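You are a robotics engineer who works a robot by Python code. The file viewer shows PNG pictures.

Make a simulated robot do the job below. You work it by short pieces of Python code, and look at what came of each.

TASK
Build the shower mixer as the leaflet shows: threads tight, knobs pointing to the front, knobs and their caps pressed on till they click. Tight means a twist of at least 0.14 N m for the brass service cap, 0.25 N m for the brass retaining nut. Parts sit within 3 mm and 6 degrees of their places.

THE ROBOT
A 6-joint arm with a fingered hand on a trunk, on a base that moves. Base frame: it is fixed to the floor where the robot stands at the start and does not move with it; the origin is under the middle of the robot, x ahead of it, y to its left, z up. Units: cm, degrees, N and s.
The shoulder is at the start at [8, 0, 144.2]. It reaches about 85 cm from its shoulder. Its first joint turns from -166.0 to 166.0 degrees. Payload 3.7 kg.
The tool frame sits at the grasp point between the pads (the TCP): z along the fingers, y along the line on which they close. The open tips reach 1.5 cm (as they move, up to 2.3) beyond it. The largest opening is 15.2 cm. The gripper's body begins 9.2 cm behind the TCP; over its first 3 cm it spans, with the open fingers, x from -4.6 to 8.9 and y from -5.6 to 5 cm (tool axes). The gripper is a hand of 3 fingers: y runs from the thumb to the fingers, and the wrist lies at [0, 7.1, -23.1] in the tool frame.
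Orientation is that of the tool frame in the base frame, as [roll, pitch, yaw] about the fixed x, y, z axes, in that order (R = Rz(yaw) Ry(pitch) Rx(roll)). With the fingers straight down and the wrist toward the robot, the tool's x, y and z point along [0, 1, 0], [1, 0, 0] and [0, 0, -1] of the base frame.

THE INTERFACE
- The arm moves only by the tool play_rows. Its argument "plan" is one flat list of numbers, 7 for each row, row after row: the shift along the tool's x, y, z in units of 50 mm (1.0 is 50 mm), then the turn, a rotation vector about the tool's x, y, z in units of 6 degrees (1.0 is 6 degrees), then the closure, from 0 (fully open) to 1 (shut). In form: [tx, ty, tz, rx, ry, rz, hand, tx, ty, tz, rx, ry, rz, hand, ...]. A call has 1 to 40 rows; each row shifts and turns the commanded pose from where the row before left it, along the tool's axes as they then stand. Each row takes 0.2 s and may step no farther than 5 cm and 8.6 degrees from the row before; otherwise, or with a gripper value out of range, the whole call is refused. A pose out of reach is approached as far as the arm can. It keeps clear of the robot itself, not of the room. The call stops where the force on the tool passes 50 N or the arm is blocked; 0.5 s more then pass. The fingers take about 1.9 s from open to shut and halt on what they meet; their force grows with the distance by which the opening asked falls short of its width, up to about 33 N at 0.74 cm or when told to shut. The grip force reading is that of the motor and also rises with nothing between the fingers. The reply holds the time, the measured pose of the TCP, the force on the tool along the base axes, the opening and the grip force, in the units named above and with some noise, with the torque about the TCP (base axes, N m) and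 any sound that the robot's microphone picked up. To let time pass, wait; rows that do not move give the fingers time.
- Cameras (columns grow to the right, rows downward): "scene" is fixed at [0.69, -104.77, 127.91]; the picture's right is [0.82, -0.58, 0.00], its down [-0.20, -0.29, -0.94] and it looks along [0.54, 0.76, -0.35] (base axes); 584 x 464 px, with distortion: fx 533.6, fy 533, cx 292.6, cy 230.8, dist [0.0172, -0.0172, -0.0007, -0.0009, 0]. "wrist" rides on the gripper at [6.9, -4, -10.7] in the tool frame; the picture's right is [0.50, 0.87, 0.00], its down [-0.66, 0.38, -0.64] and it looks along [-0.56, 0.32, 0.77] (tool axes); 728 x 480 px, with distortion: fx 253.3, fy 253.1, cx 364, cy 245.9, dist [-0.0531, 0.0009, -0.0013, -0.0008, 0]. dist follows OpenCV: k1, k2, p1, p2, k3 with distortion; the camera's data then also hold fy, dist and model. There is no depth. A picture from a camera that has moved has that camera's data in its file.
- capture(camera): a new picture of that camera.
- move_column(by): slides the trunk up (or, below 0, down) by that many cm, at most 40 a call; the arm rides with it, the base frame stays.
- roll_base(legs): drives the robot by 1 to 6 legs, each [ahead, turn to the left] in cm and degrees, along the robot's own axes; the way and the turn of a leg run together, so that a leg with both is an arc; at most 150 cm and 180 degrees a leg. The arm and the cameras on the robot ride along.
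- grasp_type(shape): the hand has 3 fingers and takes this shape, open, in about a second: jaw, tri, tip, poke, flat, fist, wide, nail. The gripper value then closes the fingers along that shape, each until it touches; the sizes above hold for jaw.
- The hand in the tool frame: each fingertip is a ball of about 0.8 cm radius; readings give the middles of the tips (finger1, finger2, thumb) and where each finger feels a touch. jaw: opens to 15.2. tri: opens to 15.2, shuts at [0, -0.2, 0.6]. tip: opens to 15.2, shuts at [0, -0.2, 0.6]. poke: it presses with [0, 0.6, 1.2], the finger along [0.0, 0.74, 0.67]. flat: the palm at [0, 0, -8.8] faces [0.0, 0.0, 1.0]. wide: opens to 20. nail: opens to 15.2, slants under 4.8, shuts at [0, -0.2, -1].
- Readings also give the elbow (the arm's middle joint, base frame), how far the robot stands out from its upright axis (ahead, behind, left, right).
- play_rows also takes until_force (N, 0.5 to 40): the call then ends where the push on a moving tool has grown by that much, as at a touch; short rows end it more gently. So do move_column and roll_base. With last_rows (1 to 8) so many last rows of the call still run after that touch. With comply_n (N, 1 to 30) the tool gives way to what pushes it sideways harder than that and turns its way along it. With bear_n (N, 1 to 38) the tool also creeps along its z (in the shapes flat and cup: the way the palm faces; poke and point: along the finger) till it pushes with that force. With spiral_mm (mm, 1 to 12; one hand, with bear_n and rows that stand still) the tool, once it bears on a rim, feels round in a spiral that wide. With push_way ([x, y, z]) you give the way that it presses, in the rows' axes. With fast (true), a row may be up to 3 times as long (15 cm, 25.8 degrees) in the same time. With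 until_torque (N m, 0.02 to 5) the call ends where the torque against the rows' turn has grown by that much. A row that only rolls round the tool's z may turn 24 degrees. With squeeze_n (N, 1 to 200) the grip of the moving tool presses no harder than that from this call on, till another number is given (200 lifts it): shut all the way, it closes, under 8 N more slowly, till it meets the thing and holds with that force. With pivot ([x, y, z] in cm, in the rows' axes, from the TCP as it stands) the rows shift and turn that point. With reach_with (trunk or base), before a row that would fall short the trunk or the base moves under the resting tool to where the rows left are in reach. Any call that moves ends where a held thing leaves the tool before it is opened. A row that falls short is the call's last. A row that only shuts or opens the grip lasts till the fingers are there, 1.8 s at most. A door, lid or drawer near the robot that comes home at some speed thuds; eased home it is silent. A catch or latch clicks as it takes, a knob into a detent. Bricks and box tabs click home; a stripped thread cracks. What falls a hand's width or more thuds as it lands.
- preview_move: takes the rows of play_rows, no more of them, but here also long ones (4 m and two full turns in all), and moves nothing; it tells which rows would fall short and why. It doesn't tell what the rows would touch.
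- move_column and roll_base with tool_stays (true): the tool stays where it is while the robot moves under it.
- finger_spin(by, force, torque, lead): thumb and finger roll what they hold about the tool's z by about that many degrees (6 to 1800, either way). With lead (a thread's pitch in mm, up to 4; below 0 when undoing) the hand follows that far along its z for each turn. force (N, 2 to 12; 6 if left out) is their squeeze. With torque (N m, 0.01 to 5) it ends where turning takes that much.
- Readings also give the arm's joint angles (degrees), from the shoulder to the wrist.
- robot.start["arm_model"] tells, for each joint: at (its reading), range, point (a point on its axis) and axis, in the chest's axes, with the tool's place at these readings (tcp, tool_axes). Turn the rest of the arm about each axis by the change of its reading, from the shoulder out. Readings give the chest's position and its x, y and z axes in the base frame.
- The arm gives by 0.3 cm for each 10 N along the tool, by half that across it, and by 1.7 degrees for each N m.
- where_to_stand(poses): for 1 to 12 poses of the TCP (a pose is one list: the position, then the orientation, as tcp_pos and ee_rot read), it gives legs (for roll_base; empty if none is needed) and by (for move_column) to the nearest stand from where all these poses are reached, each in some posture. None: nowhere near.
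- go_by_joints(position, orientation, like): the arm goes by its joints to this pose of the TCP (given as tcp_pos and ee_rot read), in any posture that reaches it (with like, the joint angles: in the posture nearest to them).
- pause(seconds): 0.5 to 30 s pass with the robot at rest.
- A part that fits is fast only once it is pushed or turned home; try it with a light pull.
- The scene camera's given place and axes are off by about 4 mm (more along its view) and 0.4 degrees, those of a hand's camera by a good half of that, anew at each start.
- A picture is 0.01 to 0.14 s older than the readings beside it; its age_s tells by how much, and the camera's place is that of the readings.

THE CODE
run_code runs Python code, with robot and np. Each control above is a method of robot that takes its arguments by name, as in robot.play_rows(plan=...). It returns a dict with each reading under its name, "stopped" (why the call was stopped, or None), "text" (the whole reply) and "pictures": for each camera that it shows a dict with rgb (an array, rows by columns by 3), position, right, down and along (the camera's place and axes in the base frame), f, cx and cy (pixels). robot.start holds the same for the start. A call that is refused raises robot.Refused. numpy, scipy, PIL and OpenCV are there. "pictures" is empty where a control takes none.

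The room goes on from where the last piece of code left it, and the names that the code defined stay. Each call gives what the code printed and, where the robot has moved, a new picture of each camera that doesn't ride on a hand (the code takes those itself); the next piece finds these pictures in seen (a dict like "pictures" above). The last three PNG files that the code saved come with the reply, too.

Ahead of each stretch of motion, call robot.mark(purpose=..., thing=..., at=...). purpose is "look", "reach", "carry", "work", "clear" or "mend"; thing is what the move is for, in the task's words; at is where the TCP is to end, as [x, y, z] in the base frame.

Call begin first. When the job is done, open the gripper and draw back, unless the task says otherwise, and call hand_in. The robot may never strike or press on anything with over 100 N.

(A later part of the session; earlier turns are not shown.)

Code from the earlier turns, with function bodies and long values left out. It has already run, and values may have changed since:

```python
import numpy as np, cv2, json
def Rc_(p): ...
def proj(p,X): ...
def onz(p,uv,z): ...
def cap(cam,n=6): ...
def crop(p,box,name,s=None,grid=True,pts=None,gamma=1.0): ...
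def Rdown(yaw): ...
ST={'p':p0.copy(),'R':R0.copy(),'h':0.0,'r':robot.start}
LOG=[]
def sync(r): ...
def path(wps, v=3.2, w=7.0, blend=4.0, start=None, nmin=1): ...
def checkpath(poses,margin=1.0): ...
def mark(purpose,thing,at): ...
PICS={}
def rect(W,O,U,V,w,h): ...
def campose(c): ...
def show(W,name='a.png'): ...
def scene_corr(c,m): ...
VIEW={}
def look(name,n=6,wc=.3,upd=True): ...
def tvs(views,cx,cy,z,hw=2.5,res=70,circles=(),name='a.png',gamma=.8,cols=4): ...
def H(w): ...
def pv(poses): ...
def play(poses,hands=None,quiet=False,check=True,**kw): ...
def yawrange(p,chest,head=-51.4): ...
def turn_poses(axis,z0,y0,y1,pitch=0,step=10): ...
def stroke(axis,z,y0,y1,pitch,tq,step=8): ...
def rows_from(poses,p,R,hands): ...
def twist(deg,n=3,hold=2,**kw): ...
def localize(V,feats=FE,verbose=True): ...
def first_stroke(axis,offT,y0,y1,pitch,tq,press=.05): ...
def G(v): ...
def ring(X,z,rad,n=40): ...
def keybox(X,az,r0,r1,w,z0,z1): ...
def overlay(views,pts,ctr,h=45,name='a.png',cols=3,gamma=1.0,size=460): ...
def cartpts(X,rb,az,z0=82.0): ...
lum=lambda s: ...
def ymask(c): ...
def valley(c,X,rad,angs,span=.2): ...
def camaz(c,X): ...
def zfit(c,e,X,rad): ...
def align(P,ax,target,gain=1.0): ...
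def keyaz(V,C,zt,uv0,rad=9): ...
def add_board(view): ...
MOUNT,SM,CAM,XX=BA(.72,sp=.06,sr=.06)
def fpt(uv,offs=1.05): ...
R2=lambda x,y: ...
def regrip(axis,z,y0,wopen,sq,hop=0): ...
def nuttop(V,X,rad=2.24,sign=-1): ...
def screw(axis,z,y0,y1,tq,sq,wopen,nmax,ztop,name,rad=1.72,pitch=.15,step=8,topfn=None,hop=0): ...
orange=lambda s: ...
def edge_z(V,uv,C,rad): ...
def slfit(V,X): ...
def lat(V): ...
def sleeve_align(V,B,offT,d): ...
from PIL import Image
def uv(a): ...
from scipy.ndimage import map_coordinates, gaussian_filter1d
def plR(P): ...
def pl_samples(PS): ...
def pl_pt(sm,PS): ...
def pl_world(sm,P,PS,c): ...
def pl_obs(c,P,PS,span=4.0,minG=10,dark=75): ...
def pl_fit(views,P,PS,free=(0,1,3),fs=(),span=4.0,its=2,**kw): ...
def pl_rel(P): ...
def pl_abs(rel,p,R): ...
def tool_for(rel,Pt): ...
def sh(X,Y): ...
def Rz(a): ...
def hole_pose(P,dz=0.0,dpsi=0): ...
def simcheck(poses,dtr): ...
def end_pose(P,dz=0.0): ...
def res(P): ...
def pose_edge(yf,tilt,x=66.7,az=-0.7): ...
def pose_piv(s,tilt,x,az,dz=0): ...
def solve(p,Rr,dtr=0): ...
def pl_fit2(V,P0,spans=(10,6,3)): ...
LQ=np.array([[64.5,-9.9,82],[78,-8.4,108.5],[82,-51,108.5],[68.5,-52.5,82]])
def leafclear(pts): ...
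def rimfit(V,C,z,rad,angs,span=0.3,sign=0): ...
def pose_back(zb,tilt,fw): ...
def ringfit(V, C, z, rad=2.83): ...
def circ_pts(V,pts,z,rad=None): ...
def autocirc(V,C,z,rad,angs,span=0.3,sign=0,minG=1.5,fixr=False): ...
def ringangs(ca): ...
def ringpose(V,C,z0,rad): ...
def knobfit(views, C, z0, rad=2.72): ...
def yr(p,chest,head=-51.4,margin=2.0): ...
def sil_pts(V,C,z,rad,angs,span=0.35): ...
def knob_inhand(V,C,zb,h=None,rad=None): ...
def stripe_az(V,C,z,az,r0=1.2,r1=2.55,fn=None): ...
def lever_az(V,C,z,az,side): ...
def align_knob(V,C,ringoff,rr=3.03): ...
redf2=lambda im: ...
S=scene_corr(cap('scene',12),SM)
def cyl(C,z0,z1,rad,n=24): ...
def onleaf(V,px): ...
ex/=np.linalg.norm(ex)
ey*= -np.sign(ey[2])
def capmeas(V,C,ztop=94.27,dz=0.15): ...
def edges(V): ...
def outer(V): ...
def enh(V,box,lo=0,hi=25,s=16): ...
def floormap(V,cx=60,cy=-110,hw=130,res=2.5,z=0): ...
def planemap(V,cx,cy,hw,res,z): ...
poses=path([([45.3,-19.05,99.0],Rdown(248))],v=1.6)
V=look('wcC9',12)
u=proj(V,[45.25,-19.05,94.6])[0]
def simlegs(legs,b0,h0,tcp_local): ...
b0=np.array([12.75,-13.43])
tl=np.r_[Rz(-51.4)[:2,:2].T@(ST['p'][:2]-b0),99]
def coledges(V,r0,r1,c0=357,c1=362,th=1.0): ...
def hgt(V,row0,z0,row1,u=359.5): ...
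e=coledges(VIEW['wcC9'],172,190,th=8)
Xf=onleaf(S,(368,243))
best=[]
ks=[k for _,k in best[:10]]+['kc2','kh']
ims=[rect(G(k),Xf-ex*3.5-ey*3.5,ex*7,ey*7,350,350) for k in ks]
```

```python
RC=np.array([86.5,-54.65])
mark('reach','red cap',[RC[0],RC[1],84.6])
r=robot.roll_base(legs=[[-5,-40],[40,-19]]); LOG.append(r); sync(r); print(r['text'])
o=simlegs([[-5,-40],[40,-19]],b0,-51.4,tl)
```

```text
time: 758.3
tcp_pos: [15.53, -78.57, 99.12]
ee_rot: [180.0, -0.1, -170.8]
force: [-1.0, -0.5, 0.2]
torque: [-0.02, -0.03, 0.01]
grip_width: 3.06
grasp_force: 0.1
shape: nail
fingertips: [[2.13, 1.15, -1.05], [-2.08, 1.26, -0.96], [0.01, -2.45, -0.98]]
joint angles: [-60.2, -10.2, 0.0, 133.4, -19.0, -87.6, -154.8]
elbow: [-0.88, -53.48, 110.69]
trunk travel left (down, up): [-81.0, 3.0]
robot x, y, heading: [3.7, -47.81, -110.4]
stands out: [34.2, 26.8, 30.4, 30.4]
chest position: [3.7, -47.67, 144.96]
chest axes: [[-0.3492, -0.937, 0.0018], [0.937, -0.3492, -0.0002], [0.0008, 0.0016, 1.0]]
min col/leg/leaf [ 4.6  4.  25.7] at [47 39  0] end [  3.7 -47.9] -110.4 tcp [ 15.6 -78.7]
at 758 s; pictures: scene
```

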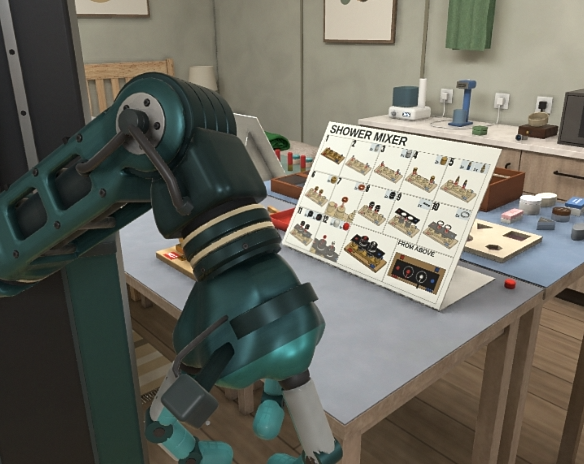

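```python
r=robot.roll_base(legs=[[95,138]]); LOG.append(r); sync(r); print(r['text'])
V=look('rch0',8,wc=0); show(V,'b.png')
```

```text
time: 764.3
tcp_pos: [69.78, -64.52, 99.1]
ee_rot: [179.8, 0.0, -31.7]
force: [0.5, -0.5, -0.6]
torque: [-0.01, 0.01, -0.04]
grip_width: 3.06
grasp_force: 0.0
shape: nail
fingertips: [[2.13, 1.15, -1.05], [-2.08, 1.26, -0.96], [0.01, -2.45, -0.98]]
joint angles: [-60.2, -10.2, 0.0, 133.3, -19.1, -87.5, -154.8]
elbow: [65.74, -94.3, 110.92]
trunk travel left (down, up): [-81.0, 3.0]
robot x, y, heading: [58.57, -95.64, 28.5]
stands out: [34.4, 26.8, 30.4, 30.4]
chest position: [58.64, -95.47, 144.88]
chest axes: [[0.8783, 0.478, -0.0006], [-0.478, 0.8783, -0.0001], [0.0005, 0.0004, 1.0]]
cut short: leg 1
look rch0 cam-cmd [ 0.08 -0.05 -0.25] tcp-cmd [0. 0. 0.] rot [ 0.04  0.02 -0.04]
at 764 s; pictures: scene, b.png
```

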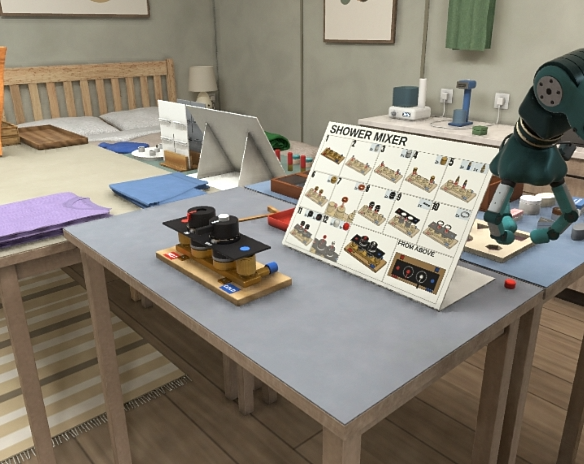

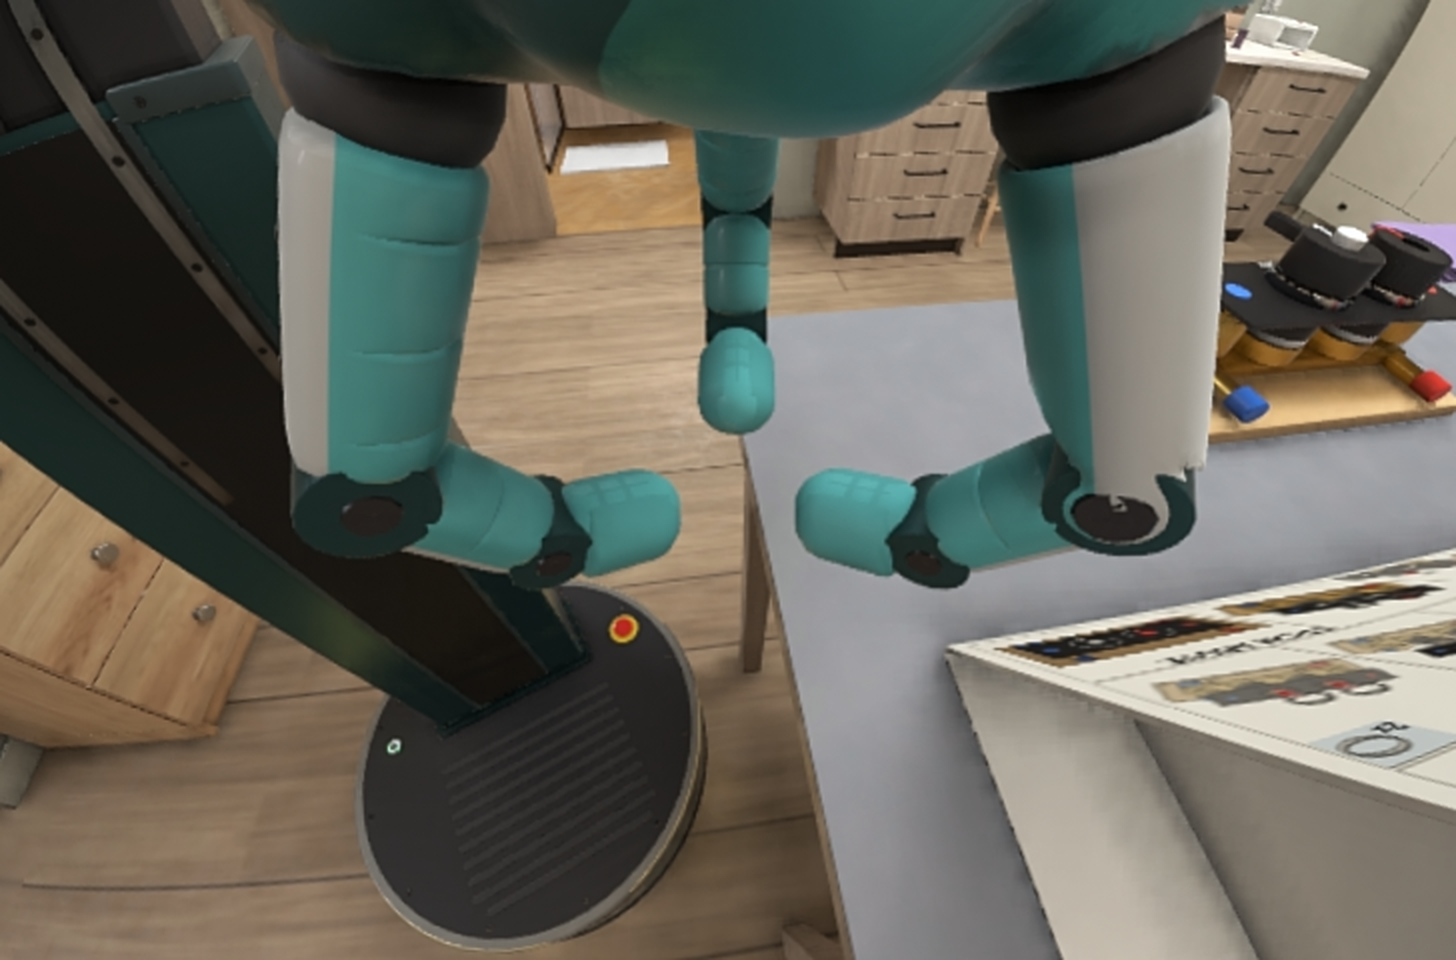

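```python
print(r['stopped'],[k for k in r.keys()])
S2=scene_corr(cap('scene',12),SM); VIEW['s_r']=S2
LQa=np.array(LQ,float)
edge=np.array([LQa[3]+(LQa[2]-LQa[3])*t for t in np.linspace(0,1,21)])
tab=np.array([[36.8,-64.9,82]])+np.outer(np.linspace(0,55,23),np.r_[uv(6.6),0])
im=V['rgb'].copy()
for q in proj(V,np.r_[edge,tab,[[45.25,-19.05,95.1],[44.43,-11.07,94.27]]]):
    if np.all(np.abs(q)<3000): cv2.circle(im,(int(round(q[0])),int(round(q[1]))),1,(0,255,0),-1)
Image.fromarray(im[::-1,::-1]).resize((1456,960),Image.LANCZOS).save('b.png')
crop(S2,(420,130,584,320),'a.png',pts=proj(S2,np.r_[edge,cyl(RC,81.99,83.0,1.0,12)]))
ch=r['chest position']; HD=28.5
for z in (81.8,85,92,99): print(z,yr((RC[0],RC[1],z),ch,head=HD))
Rr_=Rdown(320)
for p in ([RC[0],RC[1],81.8],[RC[0],RC[1],85],[RC[0],RC[1]-3,90],[82,-62,96]):
    q,e,pts=solve(np.array(p),Rr_); print(p,q,e,pts,[round(leafclear(np.array([x])),1) for x in pts],[round(leafclear(np.array([np.array(p)+[0,0,k]+np.r_[uv(230)*o,0]])),1) for k,o in((5,0),(10,0),(14,1),(18,3))])
```

```text
None ['stopped', 'text', 'time', 'tcp_pos', 'ee_rot', 'force', 'torque', 'grip_width', 'grasp_force', 'shape', 'fingertips', 'joint angles', 'elbow', 'trunk travel left (down, up)', 'robot x, y, heading', 'stands out', 'chest position', 'chest axes', 'cut short', 'pictures']
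81.8 (218, 325)
85 (187, 324)
92 (219, 323)
99 (241, 321)
[np.float64(86.5), np.float64(-54.65), 81.8] [ -34.   11.   70.  -12.  -43. -161.] 0.0 [[70.3, -82.6, 112.1], [73.9, -75.7, 107.4], [82.0, -60.1, 104.9]] [np.float64(33.7), np.float64(25.3), np.float64(9.1)] [np.float64(14.1), np.float64(12.0), np.float64(10.0), np.float64(8.4)]
[np.float64(86.5), np.float64(-54.65), 85] [ -34.   10.   79.  -11.  -50. -163.] 0.0 [[70.0, -83.3, 111.9], [73.8, -75.9, 108.3], [82.0, -60.1, 108.1]] [np.float64(34.4), np.float64(25.7), np.float64(9.1)] [np.float64(12.7), np.float64(10.6), np.float64(8.8), np.float64(7.5)]
[np.float64(86.5), np.float64(-57.65), 90] [ -32.    5.   97.   -7.  -62. -169.] 0.0 [[68.9, -85.9, 111.2], [73.3, -78.2, 109.5], [82.0, -63.1, 113.1]] [np.float64(37.0), np.float64(28.2), np.float64(12.9)] [np.float64(11.9), np.float64(10.1), np.float64(9.1), np.float64(9.3)]
[82, -62, 96] [ -35.   -3.  119.   -9.  -77. -167.] 0.0 [[66.5, -89.9, 110.6], [70.5, -81.8, 111.2], [77.5, -67.4, 119.1]] [np.float64(41.3), np.float64(32.7), np.float64(20.0)] [np.float64(11.2), np.float64(10.9), np.float64(11.9), np.float64(14.5)]
at 764 s; pictures: b.png, a.png
```

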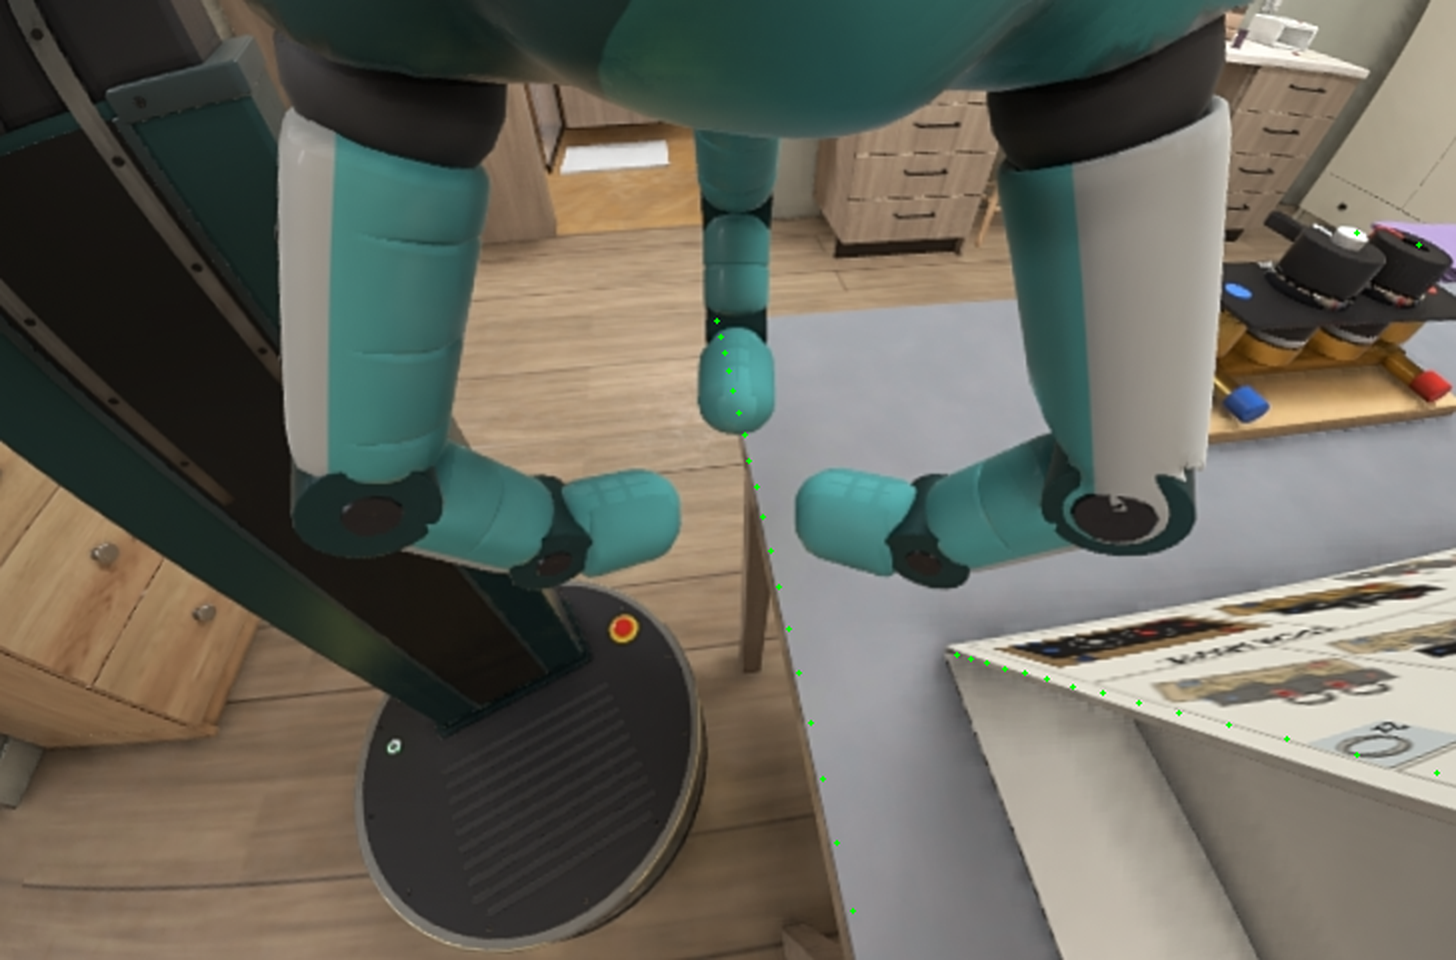

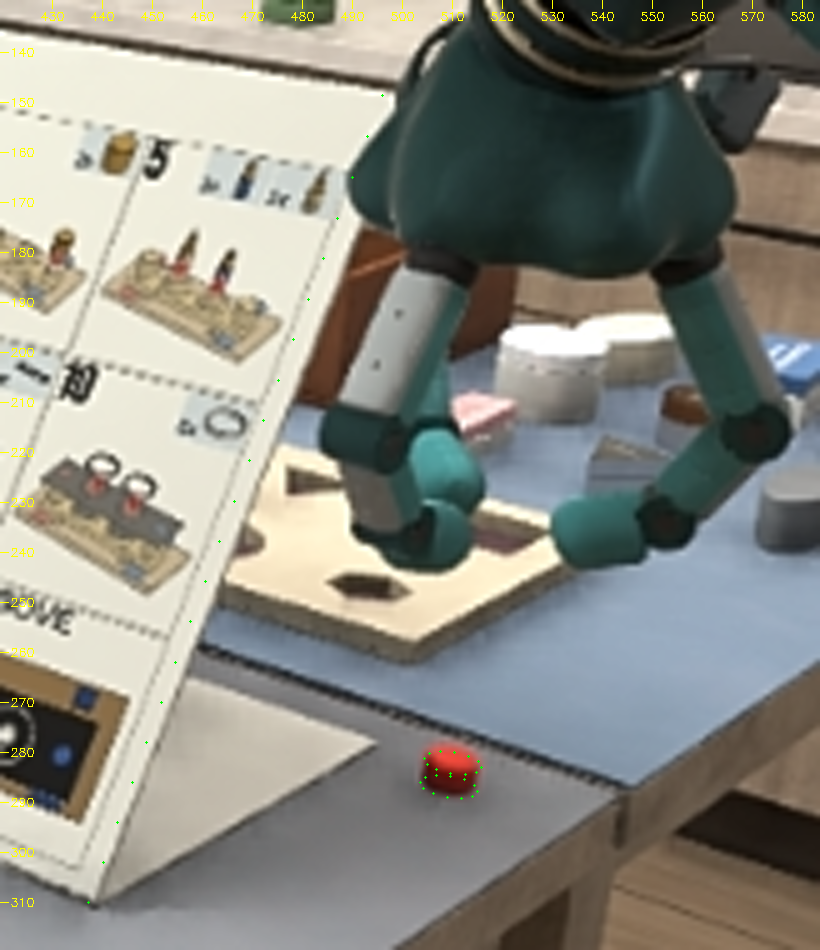

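```python
wps=[([81,-63,94.5],Rdown(320)),([86.3,-56.5,88],Rdown(320)),([RC[0],RC[1]-.2,85.2],Rdown(320))]
poses=path(wps,v=2.4); print(checkpath(poses),pv(poses))
r=play(poses,[H(3.2)]*len(poses))
V=look('rch',10); show(V,'b.png')
tvs(['rch'],RC[0],RC[1],83.0,hw=3,res=100,circles=[(RC[0],RC[1],1.0)],name='a.png',gamma=.9)
```

```text
preview: every row is in reach
(np.float64(5.7), (9, array([ -33.,    5.,   95.,   -9.,  -60., -166.]))) True
time: 767.4 | tcp_pos: [86.44, -54.75, 85.35] | ee_rot: [-180.0, 0.0, -40.0] | force: [0.0, -1.0, 0.6] | torque: [0.02, -0.01, -0.01] | grip_width: 3.06 | grasp_force: 0.1 | joint angles: [-34.2, 9.9, 0.0, 80.1, -10.4, -51.2, -163.6] | joints allow a turn about the tool's z of: [130.0, 0.0]
  ST [ 86.5  -54.85  85.2 ] yaw 320.0
look rch cam-cmd [-0.18 -0.11  0.06] tcp-cmd [-0.06  0.1   0.15] rot [0.   0.02 0.09]
at 767 s; pictures: scene, b.png, a.png
```

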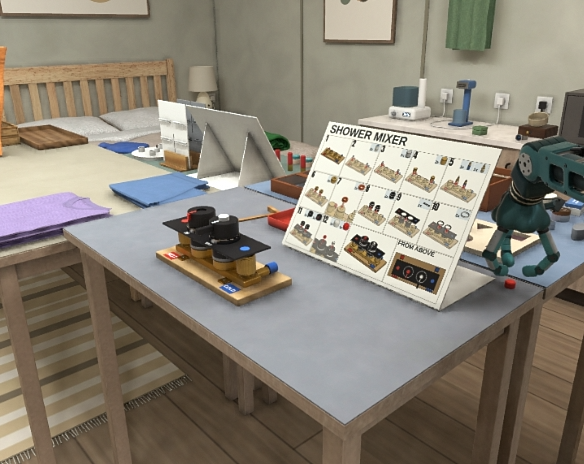

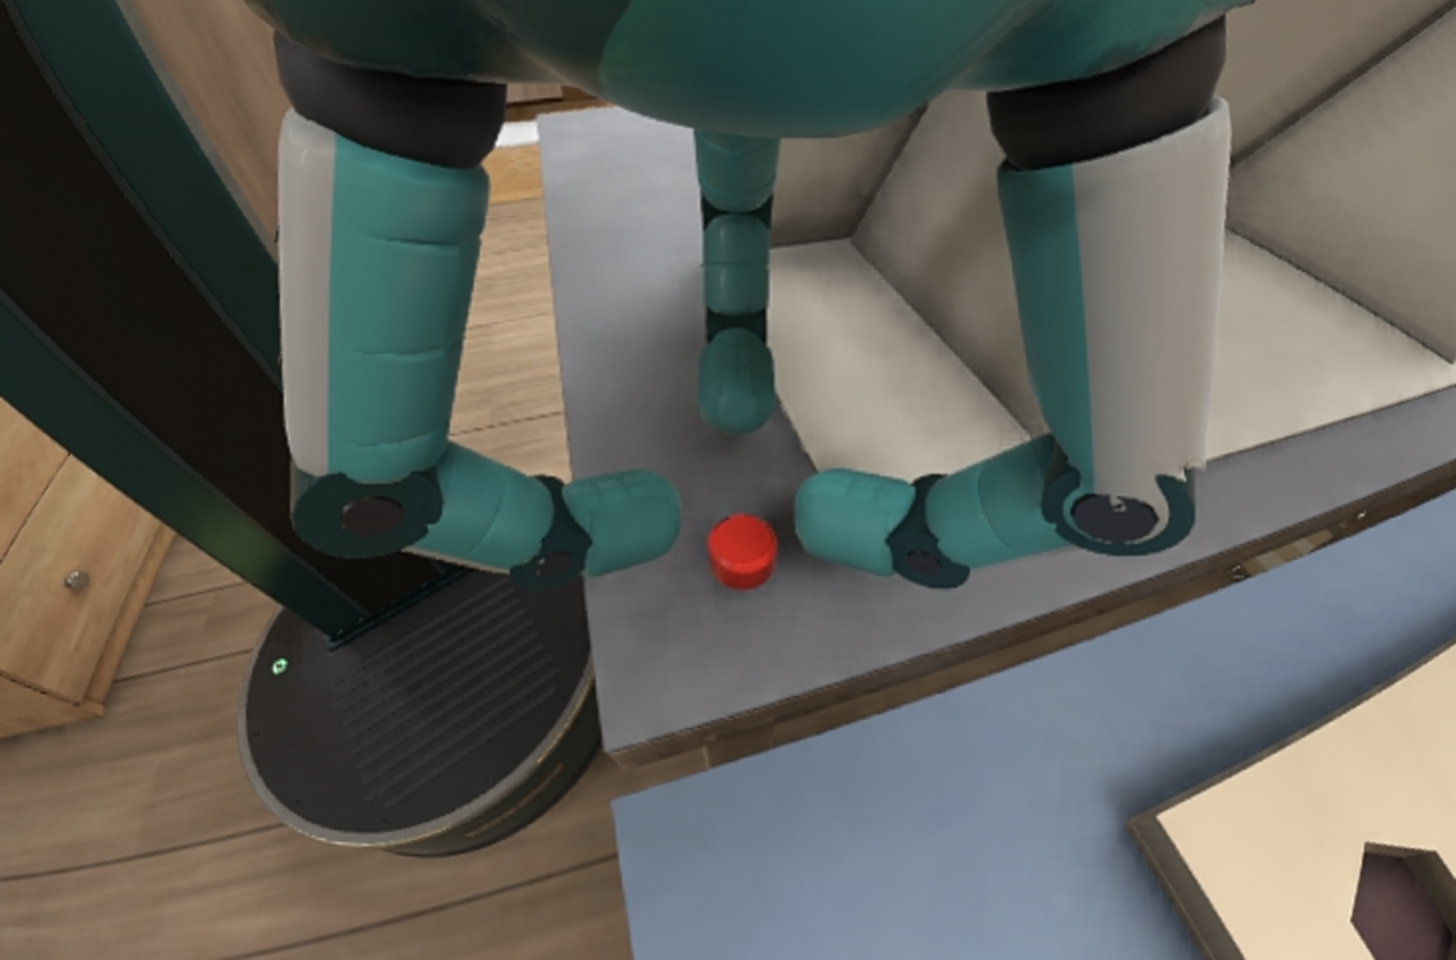

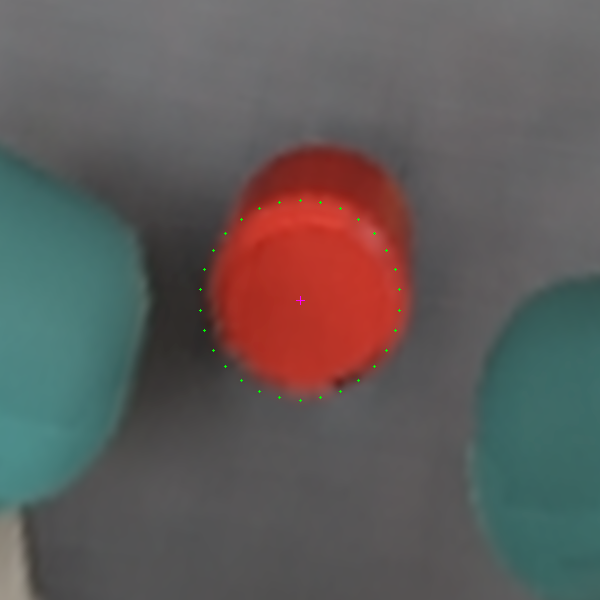

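```python
C=np.array([86.67,-54.72]); Rr_=Rdown(320)
mark('reach','red cap',[C[0],C[1],81.9])
zs=[84.6,83.7,82.9,82.45,82.2,82.05,81.95,81.85,81.75,81.65,81.55,81.45]
r=play([(np.r_[C,z],Rr_) for z in zs],[H(2.7)]*len(zs),until_force=1.5)
V=look('rcg',8,upd=False); print(r['fingertips'],campose(PICS['rcg'])[0]); show(V,'b.png')
a=crop(V,(320,205,400,275),None,s=8,grid=False,gamma=.9)[::-1,::-1]; b=crop(VIEW['wcg'],(320,205,400,275),None,s=8,grid=False,gamma=1.2)[::-1,::-1]
Image.fromarray(np.hstack([b,a])).save('a.png')
```

```text
time: 770.6 | tcp_pos: [86.72, -54.6, 81.85] | ee_rot: [-180.0, 0.0, -40.0] | force: [0.2, 0.2, 1.3] | torque: [-0.02, -0.02, 0.02] | grip_width: 2.63 | grasp_force: 0.1 | touch: [[1.82, 1.08, -0.25], -, -] | joint angles: [-33.9, 11.8, 0.0, 69.6, -11.7, -42.7, -161.7] | joints allow a turn about the tool's z of: [100.0, 0.0] | stopped in row 12: the force on the tool changed by as much as was asked; the commanded pose now lies on the row's line, as far along as the tool got
  ST [ 86.67 -54.72  81.76] yaw 320.0
look rcg cam-cmd [ 0.07  0.12 -0.03] tcp-cmd [0.05 0.12 0.09] rot [-0.01  0.02  0.01]
[[1.78, 1.09, -1.06], [-1.94, 1.06, -0.93], [-0.04, -2.12, -1.01]] [ 86.74 -54.6   81.73]
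at 771 s; pictures: scene, b.png, a.png
```

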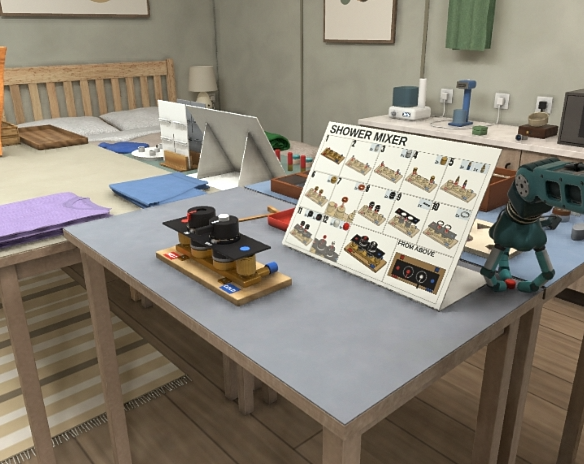

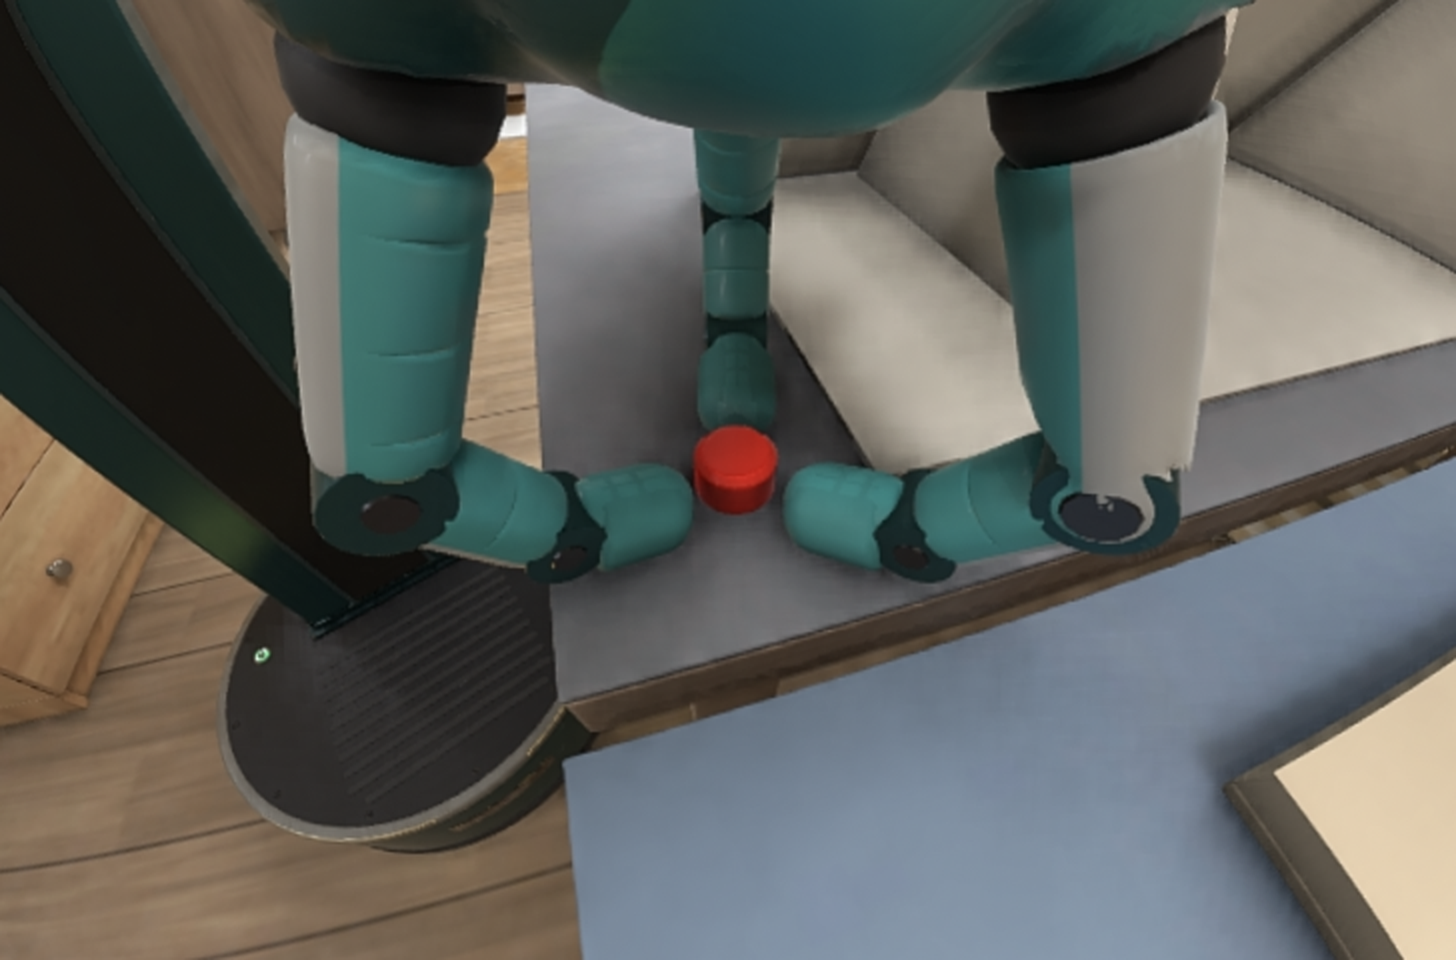

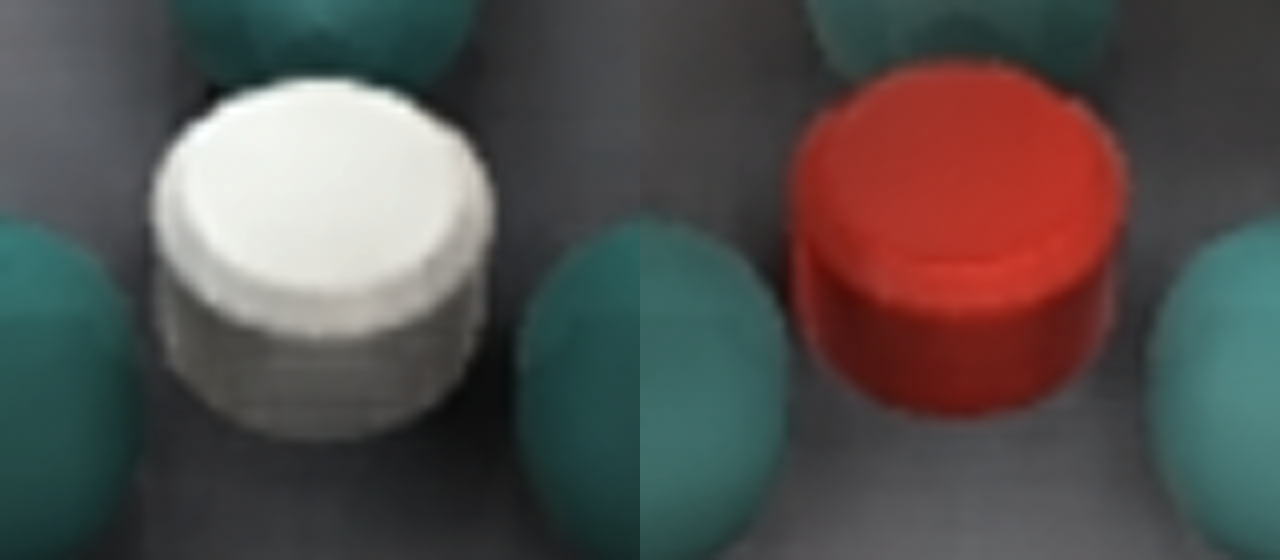

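```python
p=ST['p']+[0,0,.1]; R=ST['R']
r=play([(p,R)]*4,[H(1.2)]*4,squeeze_n=5)
V=look('rcc',8,upd=False); print(r['fingertips'])
if 1.4<r['grip_width']<2.0 and all(t is not None for t in r['touch']):
    mark('carry','red cap',[44.43,-11.07,94.1])
    r=play([(p+[0,-e,d],R) for d,e in ((.3,0),(.9,0),(1.7,.1),(2.5,.3),(3.0,.5))])
    V2=look('rcl',8); print(r['fingertips'])
    a=crop(V2,(320,205,400,275),None,s=8,grid=False,gamma=.9)[::-1,::-1]; b=crop(V,(320,205,400,275),None,s=8,grid=False,gamma=.9)[::-1,::-1]
    Image.fromarray(np.hstack([b,a])).save('a.png')
```

```text
time: 771.6 | tcp_pos: [86.6, -54.55, 81.9] | ee_rot: [-180.0, 0.0, -40.0] | force: [0.5, 0.4, 0.1] | mean force: [0.11, -0.2, -0.23] | torque: [-0.01, 0.0, 0.01] | grip_width: 1.83 | grasp_force: 5.0 | touch: [[0.8, 0.66, -1.16], [-0.89, 0.41, -1.14], [0.08, -1.0, -1.06]] | joint angles: [-33.9, 11.7, 0.0, 69.9, -11.7, -42.9, -161.8] | joints allow a turn about the tool's z of: [100.0, 0.0]
  ST [ 86.67 -54.72  81.86] yaw 320.0
look rcc cam-cmd [-0.08  0.17 -0.05] tcp-cmd [-0.07  0.17  0.04] rot [0.01 0.07 0.03]
[[1.43, 0.82, -1.09], [-1.42, 0.8, -1.11], [-0.04, -1.64, -1.14]]
time: 773.1 | tcp_pos: [86.59, -55.08, 84.85] | ee_rot: [-180.0, 0.0, -40.0] | force: [0.0, 0.3, 1.0] | torque: [0.03, 0.02, 0.0] | grip_width: 1.79 | grasp_force: 4.4 | touch: [[0.79, 0.5, -0.89], [-0.91, 0.44, -0.99], [0.05, -1.0, -1.1]] | joint angles: [-33.5, 9.7, 0.0, 79.4, -10.0, -50.1, -164.3] | joints allow a turn about the tool's z of: [130.0, 0.0]
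  ST [ 86.67 -55.22  84.86] yaw 320.0
look rcl cam-cmd [ 0.06  0.13 -0.05] tcp-cmd [-0.08  0.14 -0.01] rot [0.07 0.08 0.01]
[[1.38, 0.76, -0.91], [-1.42, 0.8, -1.11], [-0.04, -1.64, -1.14]]
at 773 s; pictures: scene, a.png
```

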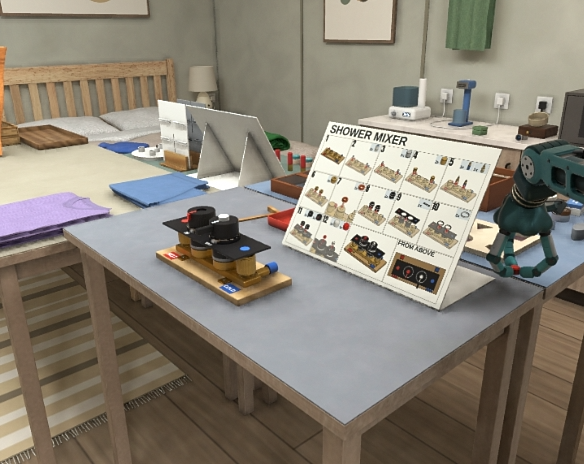

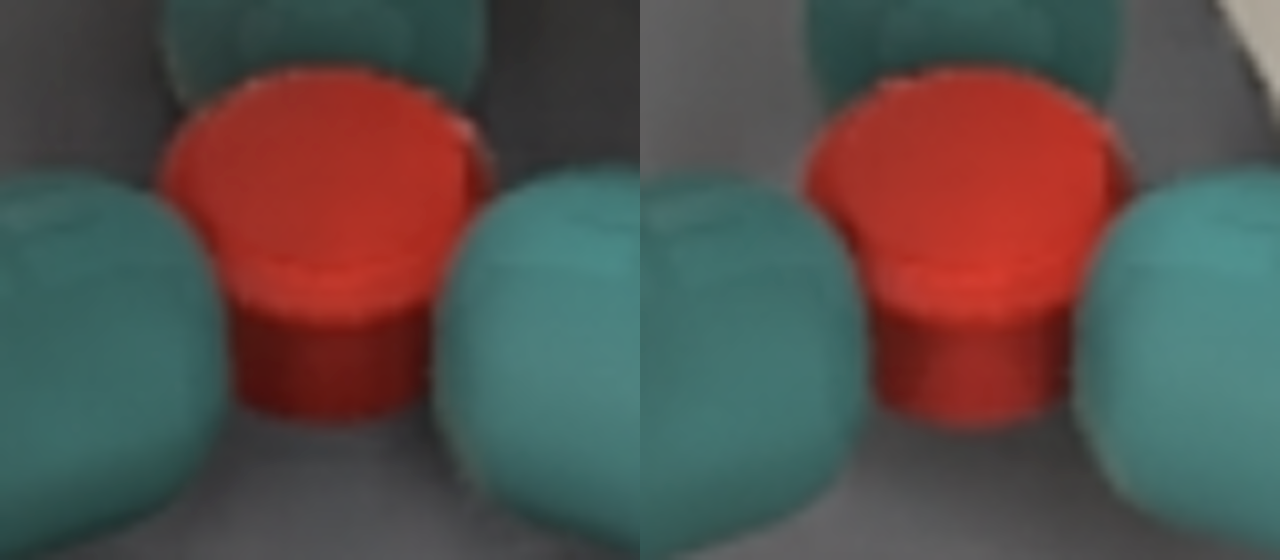

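```python
wps=[([85.6,-58,89.5],Rdown(320)),([83,-62.5,98.0],Rdown(318))]
poses=path(wps,v=1.9); print(checkpath(poses))
r=play(poses)
b1=np.array(r['chest position'][:2]); h1=28.5; tl=np.r_[Rz(h1)[:2,:2].T@(ST['p'][:2]-b1),98]
for legs in ([[-95,-138],[0,108]],[[-95,-136],[0,105]],[[-90,-128],[-6,98]]):
    o=simlegs(legs,b1,h1,tl); b,h=o[-1]; sh_=b+8*uv(h); d=np.array([44.43,-11.07])-sh_; print('   r',np.linalg.norm(d).round(1),'az',np.degrees(np.arctan2(d[1],d[0])).round(),[yr((44.43,-11.07,z),[b[0],b[1],144.9],head=h) for z in (93.5,97)])
V=look('rcl2',6); crop(V,(320,205,400,275),'a.png',s=8,gamma=.9)
```

```text
(np.float64(4.2), (9, array([ -34.,   -1.,  122.,   -9.,  -81., -168.])))
time: 775.5 | tcp_pos: [82.96, -62.42, 98.07] | ee_rot: [-179.9, 0.1, -42.0] | force: [0.2, -0.2, 0.4] | torque: [0.0, -0.02, -0.02] | grip_width: 1.79 | grasp_force: 5.5 | touch: [[0.79, 0.54, -1.11], [-0.92, 0.44, -1.1], [0.06, -1.04, -1.1]] | joint angles: [-33.5, -1.4, 0.0, 122.1, -9.0, -81.5, -167.7] | joints allow a turn about the tool's z of: [70.0, 0.0]
  ST [ 83.  -62.5  98. ] yaw 318.0
min col/leg/leaf [10.7  6.1 14.1] at [39  0  0] end [  2.6 -47.6] -1.5 tcp [ 40.2 -31.3]
   r 49.9 az 47.0 [(198, 309), (178, 308)]
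min col/leg/leaf [12.7  6.1 14.1] at [39  0  0] end [  1.3 -48.2] -2.5 tcp [ 39.2 -32.5]
   r 51.3 az 47.0 [(211, 309), (195, 308)]
min col/leg/leaf [18.   6.1 13.9] at [39  0  0] end [ -3.7 -49.3] -1.5 tcp [ 33.9 -33. ]
   r 55.6 az 44.0 [(243, 307), (229, 306)]
look rcl2 cam-cmd [-0.03 -0.03 -0.05] tcp-cmd [-0.04  0.08  0.07] rot [0.14 0.02 0.03]
at 775 s; pictures: scene, a.png
```

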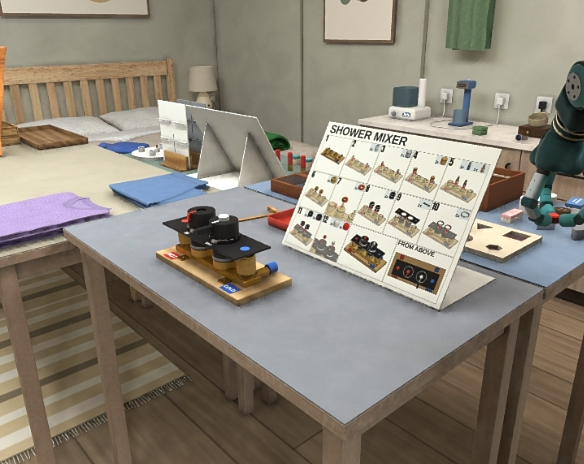

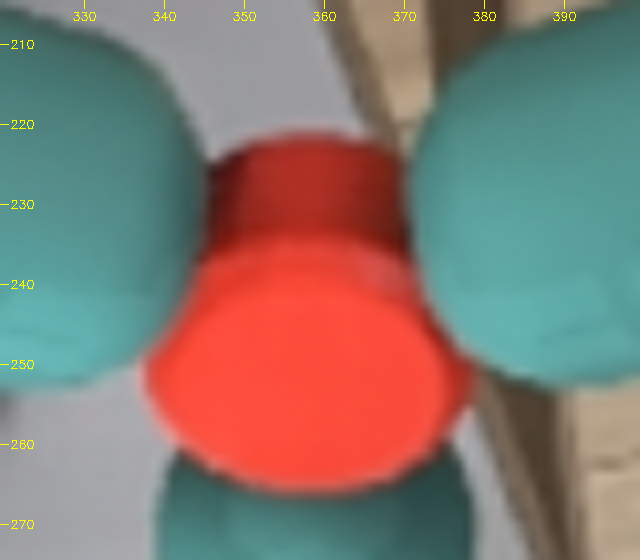

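```python
mark('carry','red cap',[44.43,-11.07,96.4])
r=robot.roll_base(legs=[[-95,-139],[0,108]]); LOG.append(r); sync(r); print(r['text'])
V=look('rcb',8,wc=0); show(V,'b.png')
```

```text
time: 786.7
tcp_pos: [40.18, -31.45, 98.09]
ee_rot: [-180.0, 0.1, -72.7]
force: [-0.3, -0.3, 0.3]
torque: [-0.01, 0.02, 0.01]
grip_width: 1.72
grasp_force: 5.1
shape: nail
fingertips: [[1.35, 0.75, -1.12], [-1.36, 0.77, -1.0], [-0.05, -1.62, -1.11]]
touch: [[0.78, 0.48, -1.07], [-0.76, 0.38, -1.05], [0.12, -1.1, -1.01]]
joint angles: [-33.6, -1.1, 0.0, 121.7, -9.0, -81.6, -167.7]
elbow: [12.68, -46.18, 110.9]
trunk travel left (down, up): [-81.0, 3.0]
robot x, y, heading: [2.42, -47.16, -2.0]
stands out: [45.9, 26.8, 30.4, 30.4]
chest position: [2.31, -47.38, 144.93]
chest axes: [[0.9992, -0.0393, 0.0002], [0.0393, 0.9992, 0.0], [-0.0002, 0.0, 1.0]]
cut short: leg 1
look rcb cam-cmd [-0.06 -0.04 -0.1 ] tcp-cmd [0. 0. 0.] rot [ 0.02  0.07 -0.08]
at 787 s; pictures: scene, b.png
```

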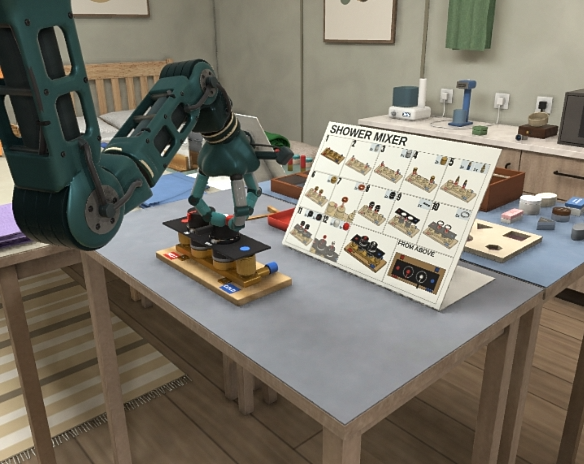

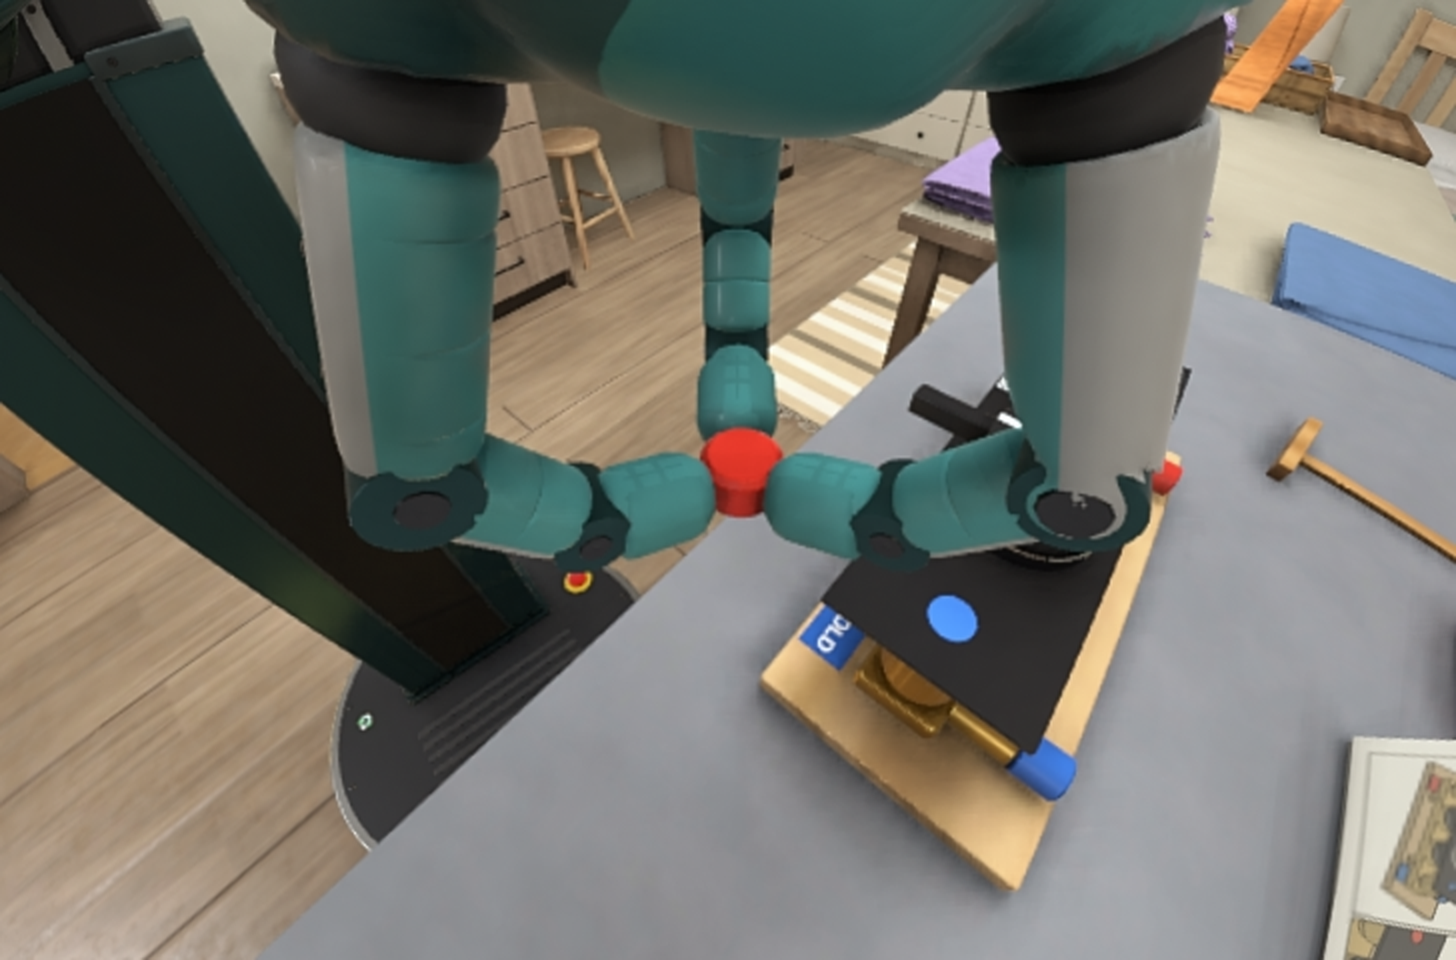

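```python
Rk=Rdown(280)
wps=[([43.7,-15,98.0],Rdown(281)),([44.45,-11.07,96.4],Rk)]
poses=path(wps,v=2.2,blend=2.5); print(checkpath(poses))
r=play(poses)
V=look('rcH',12); crop(V,(300,170,420,275),'a.png',gamma=.6)
pt=V['tool'][0]; ca=310
rec=autocirc(V,(44.43,-11.07),94.27,1.047,ca+np.arange(-70,71,4),span=.4,sign=1,minG=.12,fixr=True); d=rec[0]-pt[:2]
print(pt,rec,'along',d@uv(ca),'side',d@uv(ca+90))
Vw=VIEW['wcC']; d=np.array([45.1,-18.95])-Vw['tool'][0][:2]; print('white ref',d@uv(278),d@uv(8))
```

```text
(np.float64(5.5), (0, array([ -35.,   -0.,  121.,  -10.,  -82., -167.])))
time: 789.6 | tcp_pos: [44.44, -11.02, 96.3] | ee_rot: [-179.8, 0.1, -79.9] | force: [0.1, 0.7, 0.9] | torque: [0.02, -0.03, 0.02] | grip_width: 1.73 | grasp_force: 5.7 | touch: [[0.82, 0.55, -1.0], [-0.82, 0.38, -1.08], [0.12, -1.05, -1.08]] | joint angles: [-54.6, 26.6, 0.0, 78.5, -26.6, -74.7, -137.7] | joints allow a turn about the tool's z of: [90.0, -30.0]
  ST [ 44.45 -11.07  96.4 ] yaw 280.0
look rcH cam-cmd [-0.02  0.   -0.1 ] tcp-cmd [-0.01  0.05 -0.1 ] rot [ 0.16 -0.13  0.16]
[ 44.44 -11.06  96.33] (array([ 44.4 , -11.09]), 1.047, 36, np.float64(0.009)) along -0.0016401265253584373 side -0.05367464375092925
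white ref -0.10376301250296614 -0.18036989314133733
at 790 s; pictures: scene, a.png
```

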